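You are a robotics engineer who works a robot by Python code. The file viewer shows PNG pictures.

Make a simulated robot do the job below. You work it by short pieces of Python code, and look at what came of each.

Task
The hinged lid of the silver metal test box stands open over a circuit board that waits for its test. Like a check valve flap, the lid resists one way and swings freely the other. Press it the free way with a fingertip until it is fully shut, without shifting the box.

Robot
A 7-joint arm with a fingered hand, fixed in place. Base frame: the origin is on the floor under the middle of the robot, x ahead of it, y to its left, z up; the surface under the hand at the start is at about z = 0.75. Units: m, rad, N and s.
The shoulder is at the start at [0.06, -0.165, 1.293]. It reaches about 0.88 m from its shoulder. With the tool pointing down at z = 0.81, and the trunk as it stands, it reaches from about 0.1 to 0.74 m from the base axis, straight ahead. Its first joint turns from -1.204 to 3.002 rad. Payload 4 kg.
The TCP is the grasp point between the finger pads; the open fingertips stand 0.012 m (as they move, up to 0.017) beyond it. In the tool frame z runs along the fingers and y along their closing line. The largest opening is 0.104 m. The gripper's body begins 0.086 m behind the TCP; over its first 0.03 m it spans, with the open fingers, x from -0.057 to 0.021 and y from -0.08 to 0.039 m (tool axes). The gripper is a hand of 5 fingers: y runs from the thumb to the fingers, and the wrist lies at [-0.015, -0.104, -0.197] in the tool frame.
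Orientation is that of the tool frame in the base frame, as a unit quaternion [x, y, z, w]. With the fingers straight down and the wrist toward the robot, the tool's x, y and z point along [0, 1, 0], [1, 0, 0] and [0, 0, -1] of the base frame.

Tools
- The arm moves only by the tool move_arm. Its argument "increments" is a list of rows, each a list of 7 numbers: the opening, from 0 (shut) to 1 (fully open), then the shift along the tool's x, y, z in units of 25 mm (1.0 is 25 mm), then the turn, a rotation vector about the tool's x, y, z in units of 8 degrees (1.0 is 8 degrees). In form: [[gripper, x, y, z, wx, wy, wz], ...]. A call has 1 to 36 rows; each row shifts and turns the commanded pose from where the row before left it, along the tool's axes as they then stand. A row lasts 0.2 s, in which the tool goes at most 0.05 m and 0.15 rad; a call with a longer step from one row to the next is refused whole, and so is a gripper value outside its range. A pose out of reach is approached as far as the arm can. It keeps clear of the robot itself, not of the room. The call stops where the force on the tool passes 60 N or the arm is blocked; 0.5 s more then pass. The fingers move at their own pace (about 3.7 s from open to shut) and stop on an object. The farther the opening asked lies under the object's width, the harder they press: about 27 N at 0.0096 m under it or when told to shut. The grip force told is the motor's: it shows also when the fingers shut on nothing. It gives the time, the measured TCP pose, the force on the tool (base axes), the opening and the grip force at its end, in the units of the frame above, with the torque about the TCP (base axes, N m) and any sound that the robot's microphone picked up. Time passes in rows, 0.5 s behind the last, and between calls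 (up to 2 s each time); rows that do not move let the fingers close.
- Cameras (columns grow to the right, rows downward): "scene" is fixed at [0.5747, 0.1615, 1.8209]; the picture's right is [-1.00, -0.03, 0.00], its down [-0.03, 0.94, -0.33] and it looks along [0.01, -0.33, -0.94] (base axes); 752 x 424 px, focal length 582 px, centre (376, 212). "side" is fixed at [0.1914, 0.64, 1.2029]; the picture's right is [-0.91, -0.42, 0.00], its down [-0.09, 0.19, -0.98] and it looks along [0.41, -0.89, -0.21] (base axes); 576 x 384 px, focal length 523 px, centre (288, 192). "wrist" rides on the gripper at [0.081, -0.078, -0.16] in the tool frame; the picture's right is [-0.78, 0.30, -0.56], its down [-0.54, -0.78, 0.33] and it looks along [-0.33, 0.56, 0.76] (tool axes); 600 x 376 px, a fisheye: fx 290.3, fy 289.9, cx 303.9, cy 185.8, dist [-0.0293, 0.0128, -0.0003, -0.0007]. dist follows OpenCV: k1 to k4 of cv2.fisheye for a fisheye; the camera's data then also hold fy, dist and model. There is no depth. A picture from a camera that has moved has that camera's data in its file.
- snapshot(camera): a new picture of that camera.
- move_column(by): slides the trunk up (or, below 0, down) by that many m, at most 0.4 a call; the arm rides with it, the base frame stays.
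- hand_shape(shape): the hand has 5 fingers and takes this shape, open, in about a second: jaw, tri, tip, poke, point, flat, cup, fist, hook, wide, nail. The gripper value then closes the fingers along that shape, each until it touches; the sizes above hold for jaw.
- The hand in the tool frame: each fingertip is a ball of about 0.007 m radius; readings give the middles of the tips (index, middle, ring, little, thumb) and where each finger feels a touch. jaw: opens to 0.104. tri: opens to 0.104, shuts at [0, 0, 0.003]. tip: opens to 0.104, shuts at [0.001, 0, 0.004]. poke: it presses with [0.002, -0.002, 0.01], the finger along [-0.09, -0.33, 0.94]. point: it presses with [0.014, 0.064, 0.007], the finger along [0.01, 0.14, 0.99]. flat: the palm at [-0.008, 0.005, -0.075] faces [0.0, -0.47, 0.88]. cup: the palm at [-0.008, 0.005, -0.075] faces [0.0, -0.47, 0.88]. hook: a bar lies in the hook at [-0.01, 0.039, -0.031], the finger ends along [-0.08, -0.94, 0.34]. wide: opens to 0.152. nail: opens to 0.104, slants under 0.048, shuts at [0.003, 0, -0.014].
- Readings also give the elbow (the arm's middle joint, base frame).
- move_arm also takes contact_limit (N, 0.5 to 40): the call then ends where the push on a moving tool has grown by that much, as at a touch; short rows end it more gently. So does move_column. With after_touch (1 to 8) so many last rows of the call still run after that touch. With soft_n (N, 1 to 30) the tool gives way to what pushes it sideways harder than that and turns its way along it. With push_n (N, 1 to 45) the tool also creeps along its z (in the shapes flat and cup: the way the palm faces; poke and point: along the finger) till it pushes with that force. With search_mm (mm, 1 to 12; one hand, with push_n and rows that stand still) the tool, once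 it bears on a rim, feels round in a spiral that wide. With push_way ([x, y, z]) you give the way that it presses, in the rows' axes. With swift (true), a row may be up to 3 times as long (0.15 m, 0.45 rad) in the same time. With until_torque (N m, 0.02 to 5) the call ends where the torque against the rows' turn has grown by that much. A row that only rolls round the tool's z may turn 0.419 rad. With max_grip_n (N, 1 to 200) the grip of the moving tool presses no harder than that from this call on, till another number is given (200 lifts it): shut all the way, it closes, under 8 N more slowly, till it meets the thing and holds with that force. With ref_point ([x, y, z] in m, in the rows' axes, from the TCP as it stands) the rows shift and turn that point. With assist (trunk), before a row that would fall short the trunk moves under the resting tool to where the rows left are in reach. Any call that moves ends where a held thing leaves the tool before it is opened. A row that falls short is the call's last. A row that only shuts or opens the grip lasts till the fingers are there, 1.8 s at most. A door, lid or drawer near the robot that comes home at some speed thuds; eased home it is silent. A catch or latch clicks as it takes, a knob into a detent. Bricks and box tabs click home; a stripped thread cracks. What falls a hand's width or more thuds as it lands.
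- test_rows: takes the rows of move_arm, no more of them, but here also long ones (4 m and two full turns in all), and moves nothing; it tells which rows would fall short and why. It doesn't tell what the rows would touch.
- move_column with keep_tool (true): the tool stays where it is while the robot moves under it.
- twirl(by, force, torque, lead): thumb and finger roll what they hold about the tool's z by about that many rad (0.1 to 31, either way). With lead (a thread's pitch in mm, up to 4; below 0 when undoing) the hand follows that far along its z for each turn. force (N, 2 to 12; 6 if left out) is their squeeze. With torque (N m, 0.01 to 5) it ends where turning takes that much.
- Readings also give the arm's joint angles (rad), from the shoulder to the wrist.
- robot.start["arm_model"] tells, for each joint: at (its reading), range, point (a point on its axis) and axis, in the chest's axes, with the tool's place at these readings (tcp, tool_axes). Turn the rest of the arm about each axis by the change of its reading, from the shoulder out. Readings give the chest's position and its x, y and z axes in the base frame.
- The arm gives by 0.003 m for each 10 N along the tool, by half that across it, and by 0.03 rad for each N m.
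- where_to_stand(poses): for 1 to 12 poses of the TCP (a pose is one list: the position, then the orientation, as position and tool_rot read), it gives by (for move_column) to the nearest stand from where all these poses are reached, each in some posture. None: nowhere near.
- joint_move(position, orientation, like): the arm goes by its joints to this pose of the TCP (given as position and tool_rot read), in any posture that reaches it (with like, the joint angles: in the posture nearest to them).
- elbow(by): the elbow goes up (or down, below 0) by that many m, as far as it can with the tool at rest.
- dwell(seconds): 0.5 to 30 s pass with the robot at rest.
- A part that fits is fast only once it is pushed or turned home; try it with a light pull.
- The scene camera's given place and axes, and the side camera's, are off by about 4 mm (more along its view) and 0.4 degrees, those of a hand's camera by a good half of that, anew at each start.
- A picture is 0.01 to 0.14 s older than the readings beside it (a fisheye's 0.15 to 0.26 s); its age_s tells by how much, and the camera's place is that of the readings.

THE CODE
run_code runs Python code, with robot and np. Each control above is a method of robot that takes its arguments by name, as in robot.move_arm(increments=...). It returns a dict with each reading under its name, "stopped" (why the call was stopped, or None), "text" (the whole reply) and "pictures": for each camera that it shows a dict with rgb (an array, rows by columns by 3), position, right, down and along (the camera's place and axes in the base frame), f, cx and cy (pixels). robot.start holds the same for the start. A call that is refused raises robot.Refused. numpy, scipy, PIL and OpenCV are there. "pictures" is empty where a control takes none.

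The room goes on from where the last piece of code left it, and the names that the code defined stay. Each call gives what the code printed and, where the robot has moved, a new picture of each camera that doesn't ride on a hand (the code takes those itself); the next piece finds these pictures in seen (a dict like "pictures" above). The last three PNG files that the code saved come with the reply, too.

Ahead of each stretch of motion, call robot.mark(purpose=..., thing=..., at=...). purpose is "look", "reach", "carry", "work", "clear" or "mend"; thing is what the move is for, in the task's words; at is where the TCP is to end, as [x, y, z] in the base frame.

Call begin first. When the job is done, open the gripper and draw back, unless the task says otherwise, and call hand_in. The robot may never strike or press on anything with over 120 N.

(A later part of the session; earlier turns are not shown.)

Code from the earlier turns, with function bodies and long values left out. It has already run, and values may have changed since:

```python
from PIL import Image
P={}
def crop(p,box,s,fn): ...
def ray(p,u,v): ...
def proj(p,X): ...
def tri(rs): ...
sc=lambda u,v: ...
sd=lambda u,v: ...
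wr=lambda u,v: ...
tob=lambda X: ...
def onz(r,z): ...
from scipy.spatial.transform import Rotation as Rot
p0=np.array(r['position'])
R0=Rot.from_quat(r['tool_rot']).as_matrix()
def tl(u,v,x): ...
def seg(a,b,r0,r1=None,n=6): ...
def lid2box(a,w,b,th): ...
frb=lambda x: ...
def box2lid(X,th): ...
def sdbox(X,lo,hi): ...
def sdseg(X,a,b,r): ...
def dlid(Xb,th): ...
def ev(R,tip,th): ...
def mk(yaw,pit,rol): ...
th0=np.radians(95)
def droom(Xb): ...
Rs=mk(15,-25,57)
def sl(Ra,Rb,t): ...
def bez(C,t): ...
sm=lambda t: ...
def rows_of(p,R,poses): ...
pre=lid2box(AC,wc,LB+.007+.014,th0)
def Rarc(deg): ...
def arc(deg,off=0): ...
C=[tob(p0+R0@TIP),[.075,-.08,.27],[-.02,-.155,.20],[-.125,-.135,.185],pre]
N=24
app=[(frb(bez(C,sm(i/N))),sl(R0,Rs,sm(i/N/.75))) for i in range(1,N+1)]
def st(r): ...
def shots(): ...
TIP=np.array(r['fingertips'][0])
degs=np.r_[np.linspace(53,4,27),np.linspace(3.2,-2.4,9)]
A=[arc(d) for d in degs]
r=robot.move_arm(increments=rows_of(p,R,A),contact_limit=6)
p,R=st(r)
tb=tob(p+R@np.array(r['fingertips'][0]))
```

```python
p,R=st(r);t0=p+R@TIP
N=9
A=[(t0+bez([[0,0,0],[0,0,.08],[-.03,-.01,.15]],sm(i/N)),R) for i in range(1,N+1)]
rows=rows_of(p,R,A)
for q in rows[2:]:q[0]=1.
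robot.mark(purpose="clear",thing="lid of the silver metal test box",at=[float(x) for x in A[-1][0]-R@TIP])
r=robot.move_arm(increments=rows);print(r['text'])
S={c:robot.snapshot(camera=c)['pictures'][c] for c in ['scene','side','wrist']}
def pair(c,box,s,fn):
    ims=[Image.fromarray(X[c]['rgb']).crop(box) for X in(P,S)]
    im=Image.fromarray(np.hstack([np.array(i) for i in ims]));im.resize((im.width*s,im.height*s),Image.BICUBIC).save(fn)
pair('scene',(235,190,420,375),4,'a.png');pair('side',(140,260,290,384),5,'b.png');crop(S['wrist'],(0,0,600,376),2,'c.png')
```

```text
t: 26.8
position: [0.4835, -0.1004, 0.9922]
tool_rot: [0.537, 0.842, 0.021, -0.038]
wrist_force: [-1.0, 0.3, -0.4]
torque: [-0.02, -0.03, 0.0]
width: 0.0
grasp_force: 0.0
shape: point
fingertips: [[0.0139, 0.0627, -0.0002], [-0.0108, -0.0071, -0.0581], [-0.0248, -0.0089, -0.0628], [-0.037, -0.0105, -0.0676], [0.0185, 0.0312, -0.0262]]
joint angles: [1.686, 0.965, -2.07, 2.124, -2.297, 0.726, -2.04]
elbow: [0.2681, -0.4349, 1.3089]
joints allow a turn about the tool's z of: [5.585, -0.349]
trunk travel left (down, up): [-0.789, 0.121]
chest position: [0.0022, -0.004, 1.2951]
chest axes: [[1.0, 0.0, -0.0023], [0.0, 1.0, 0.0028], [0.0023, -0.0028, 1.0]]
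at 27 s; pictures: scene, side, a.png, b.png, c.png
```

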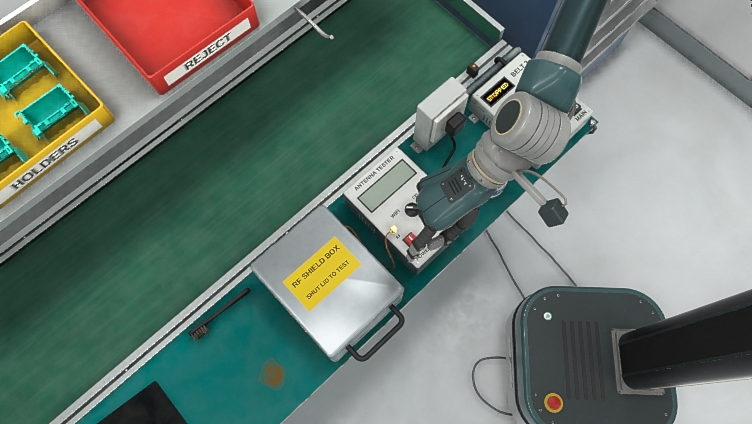

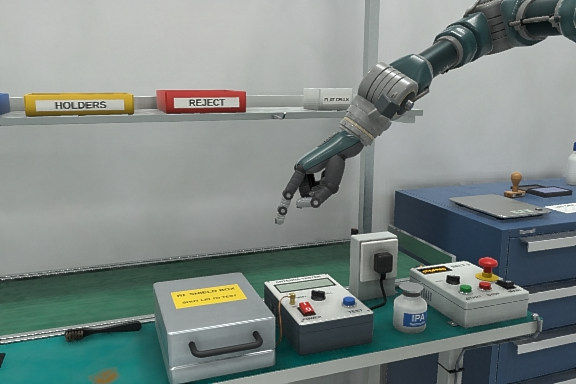

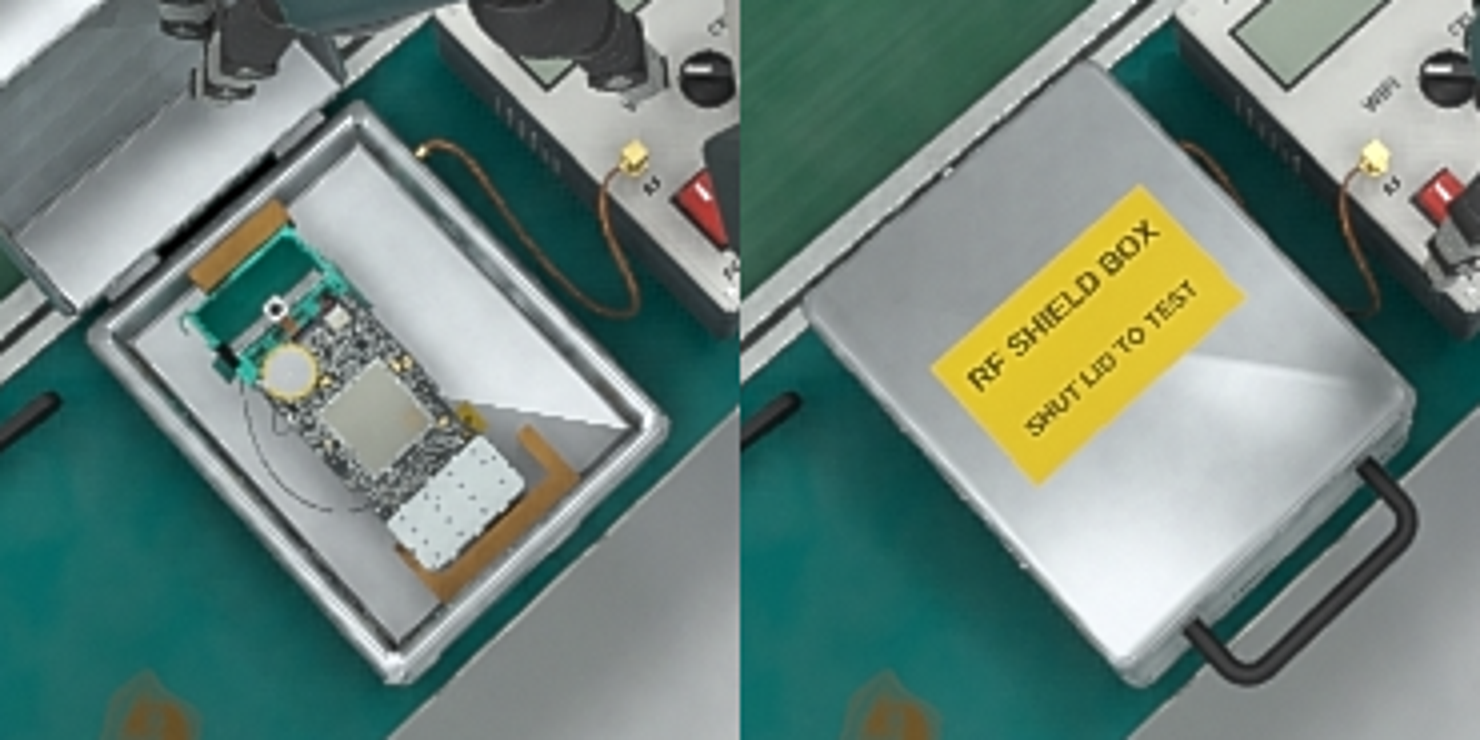

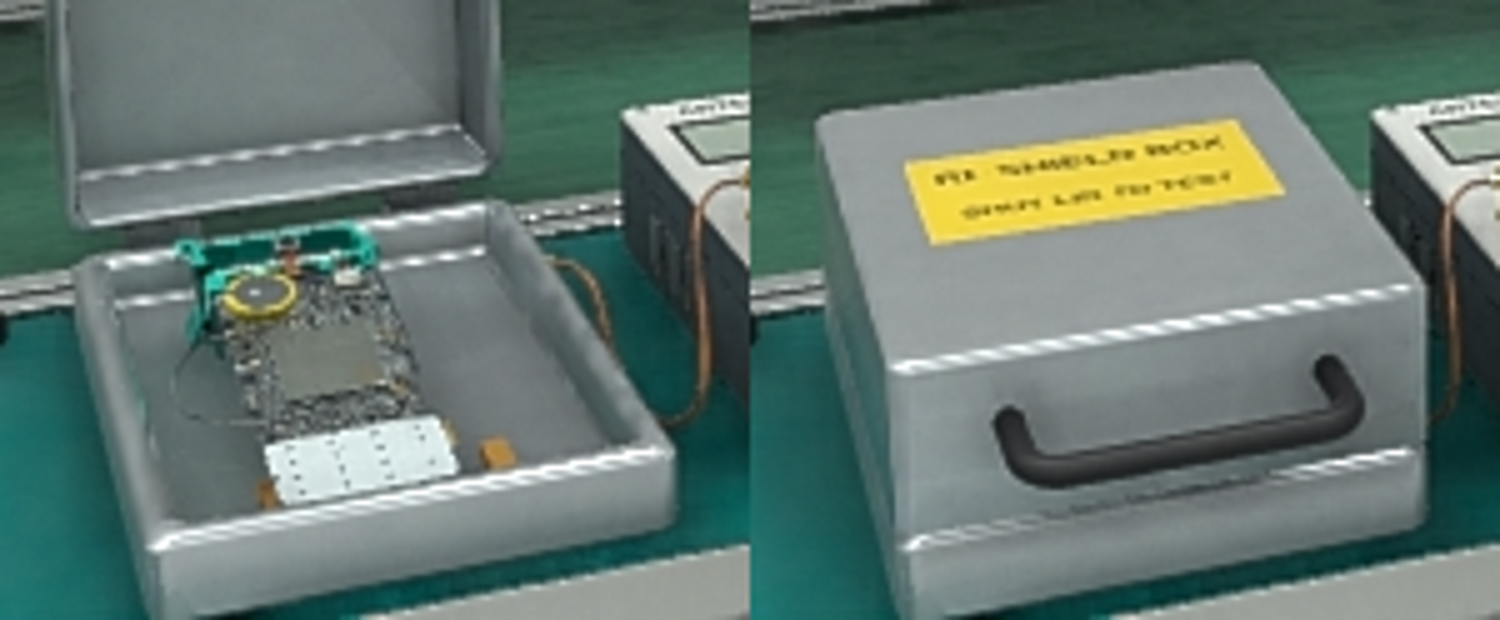

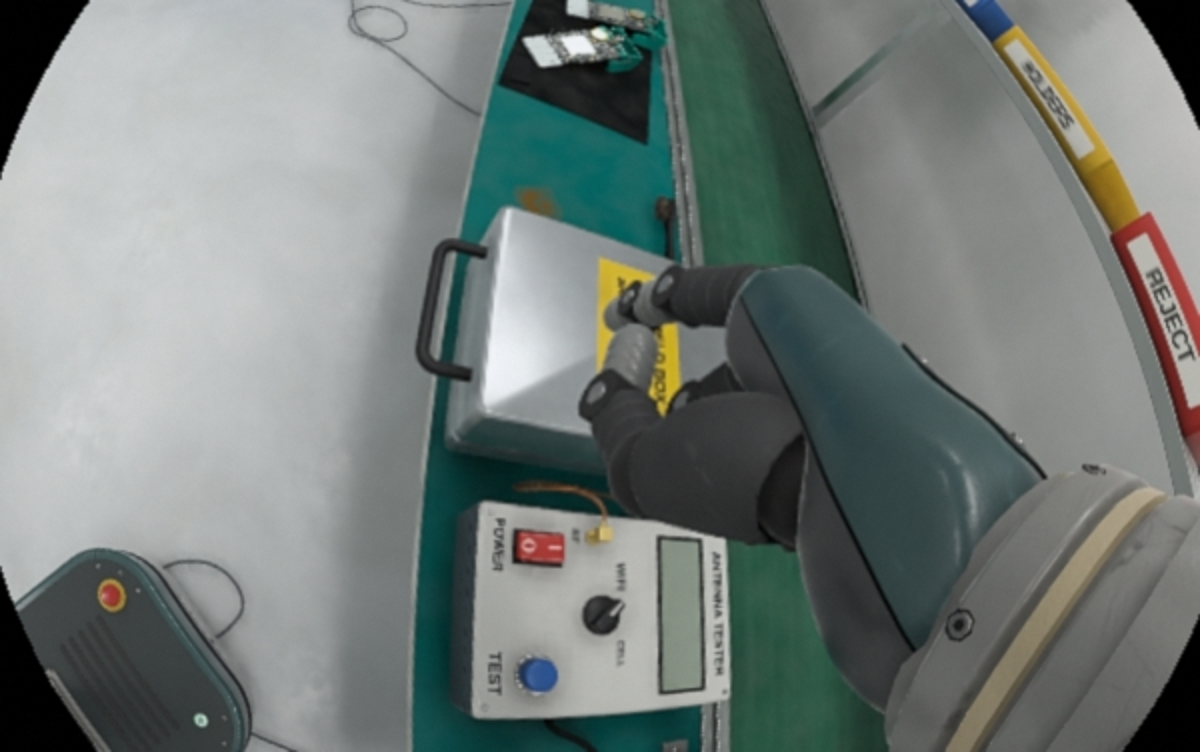

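Request:
hand_in()

```text
Handed in.
```

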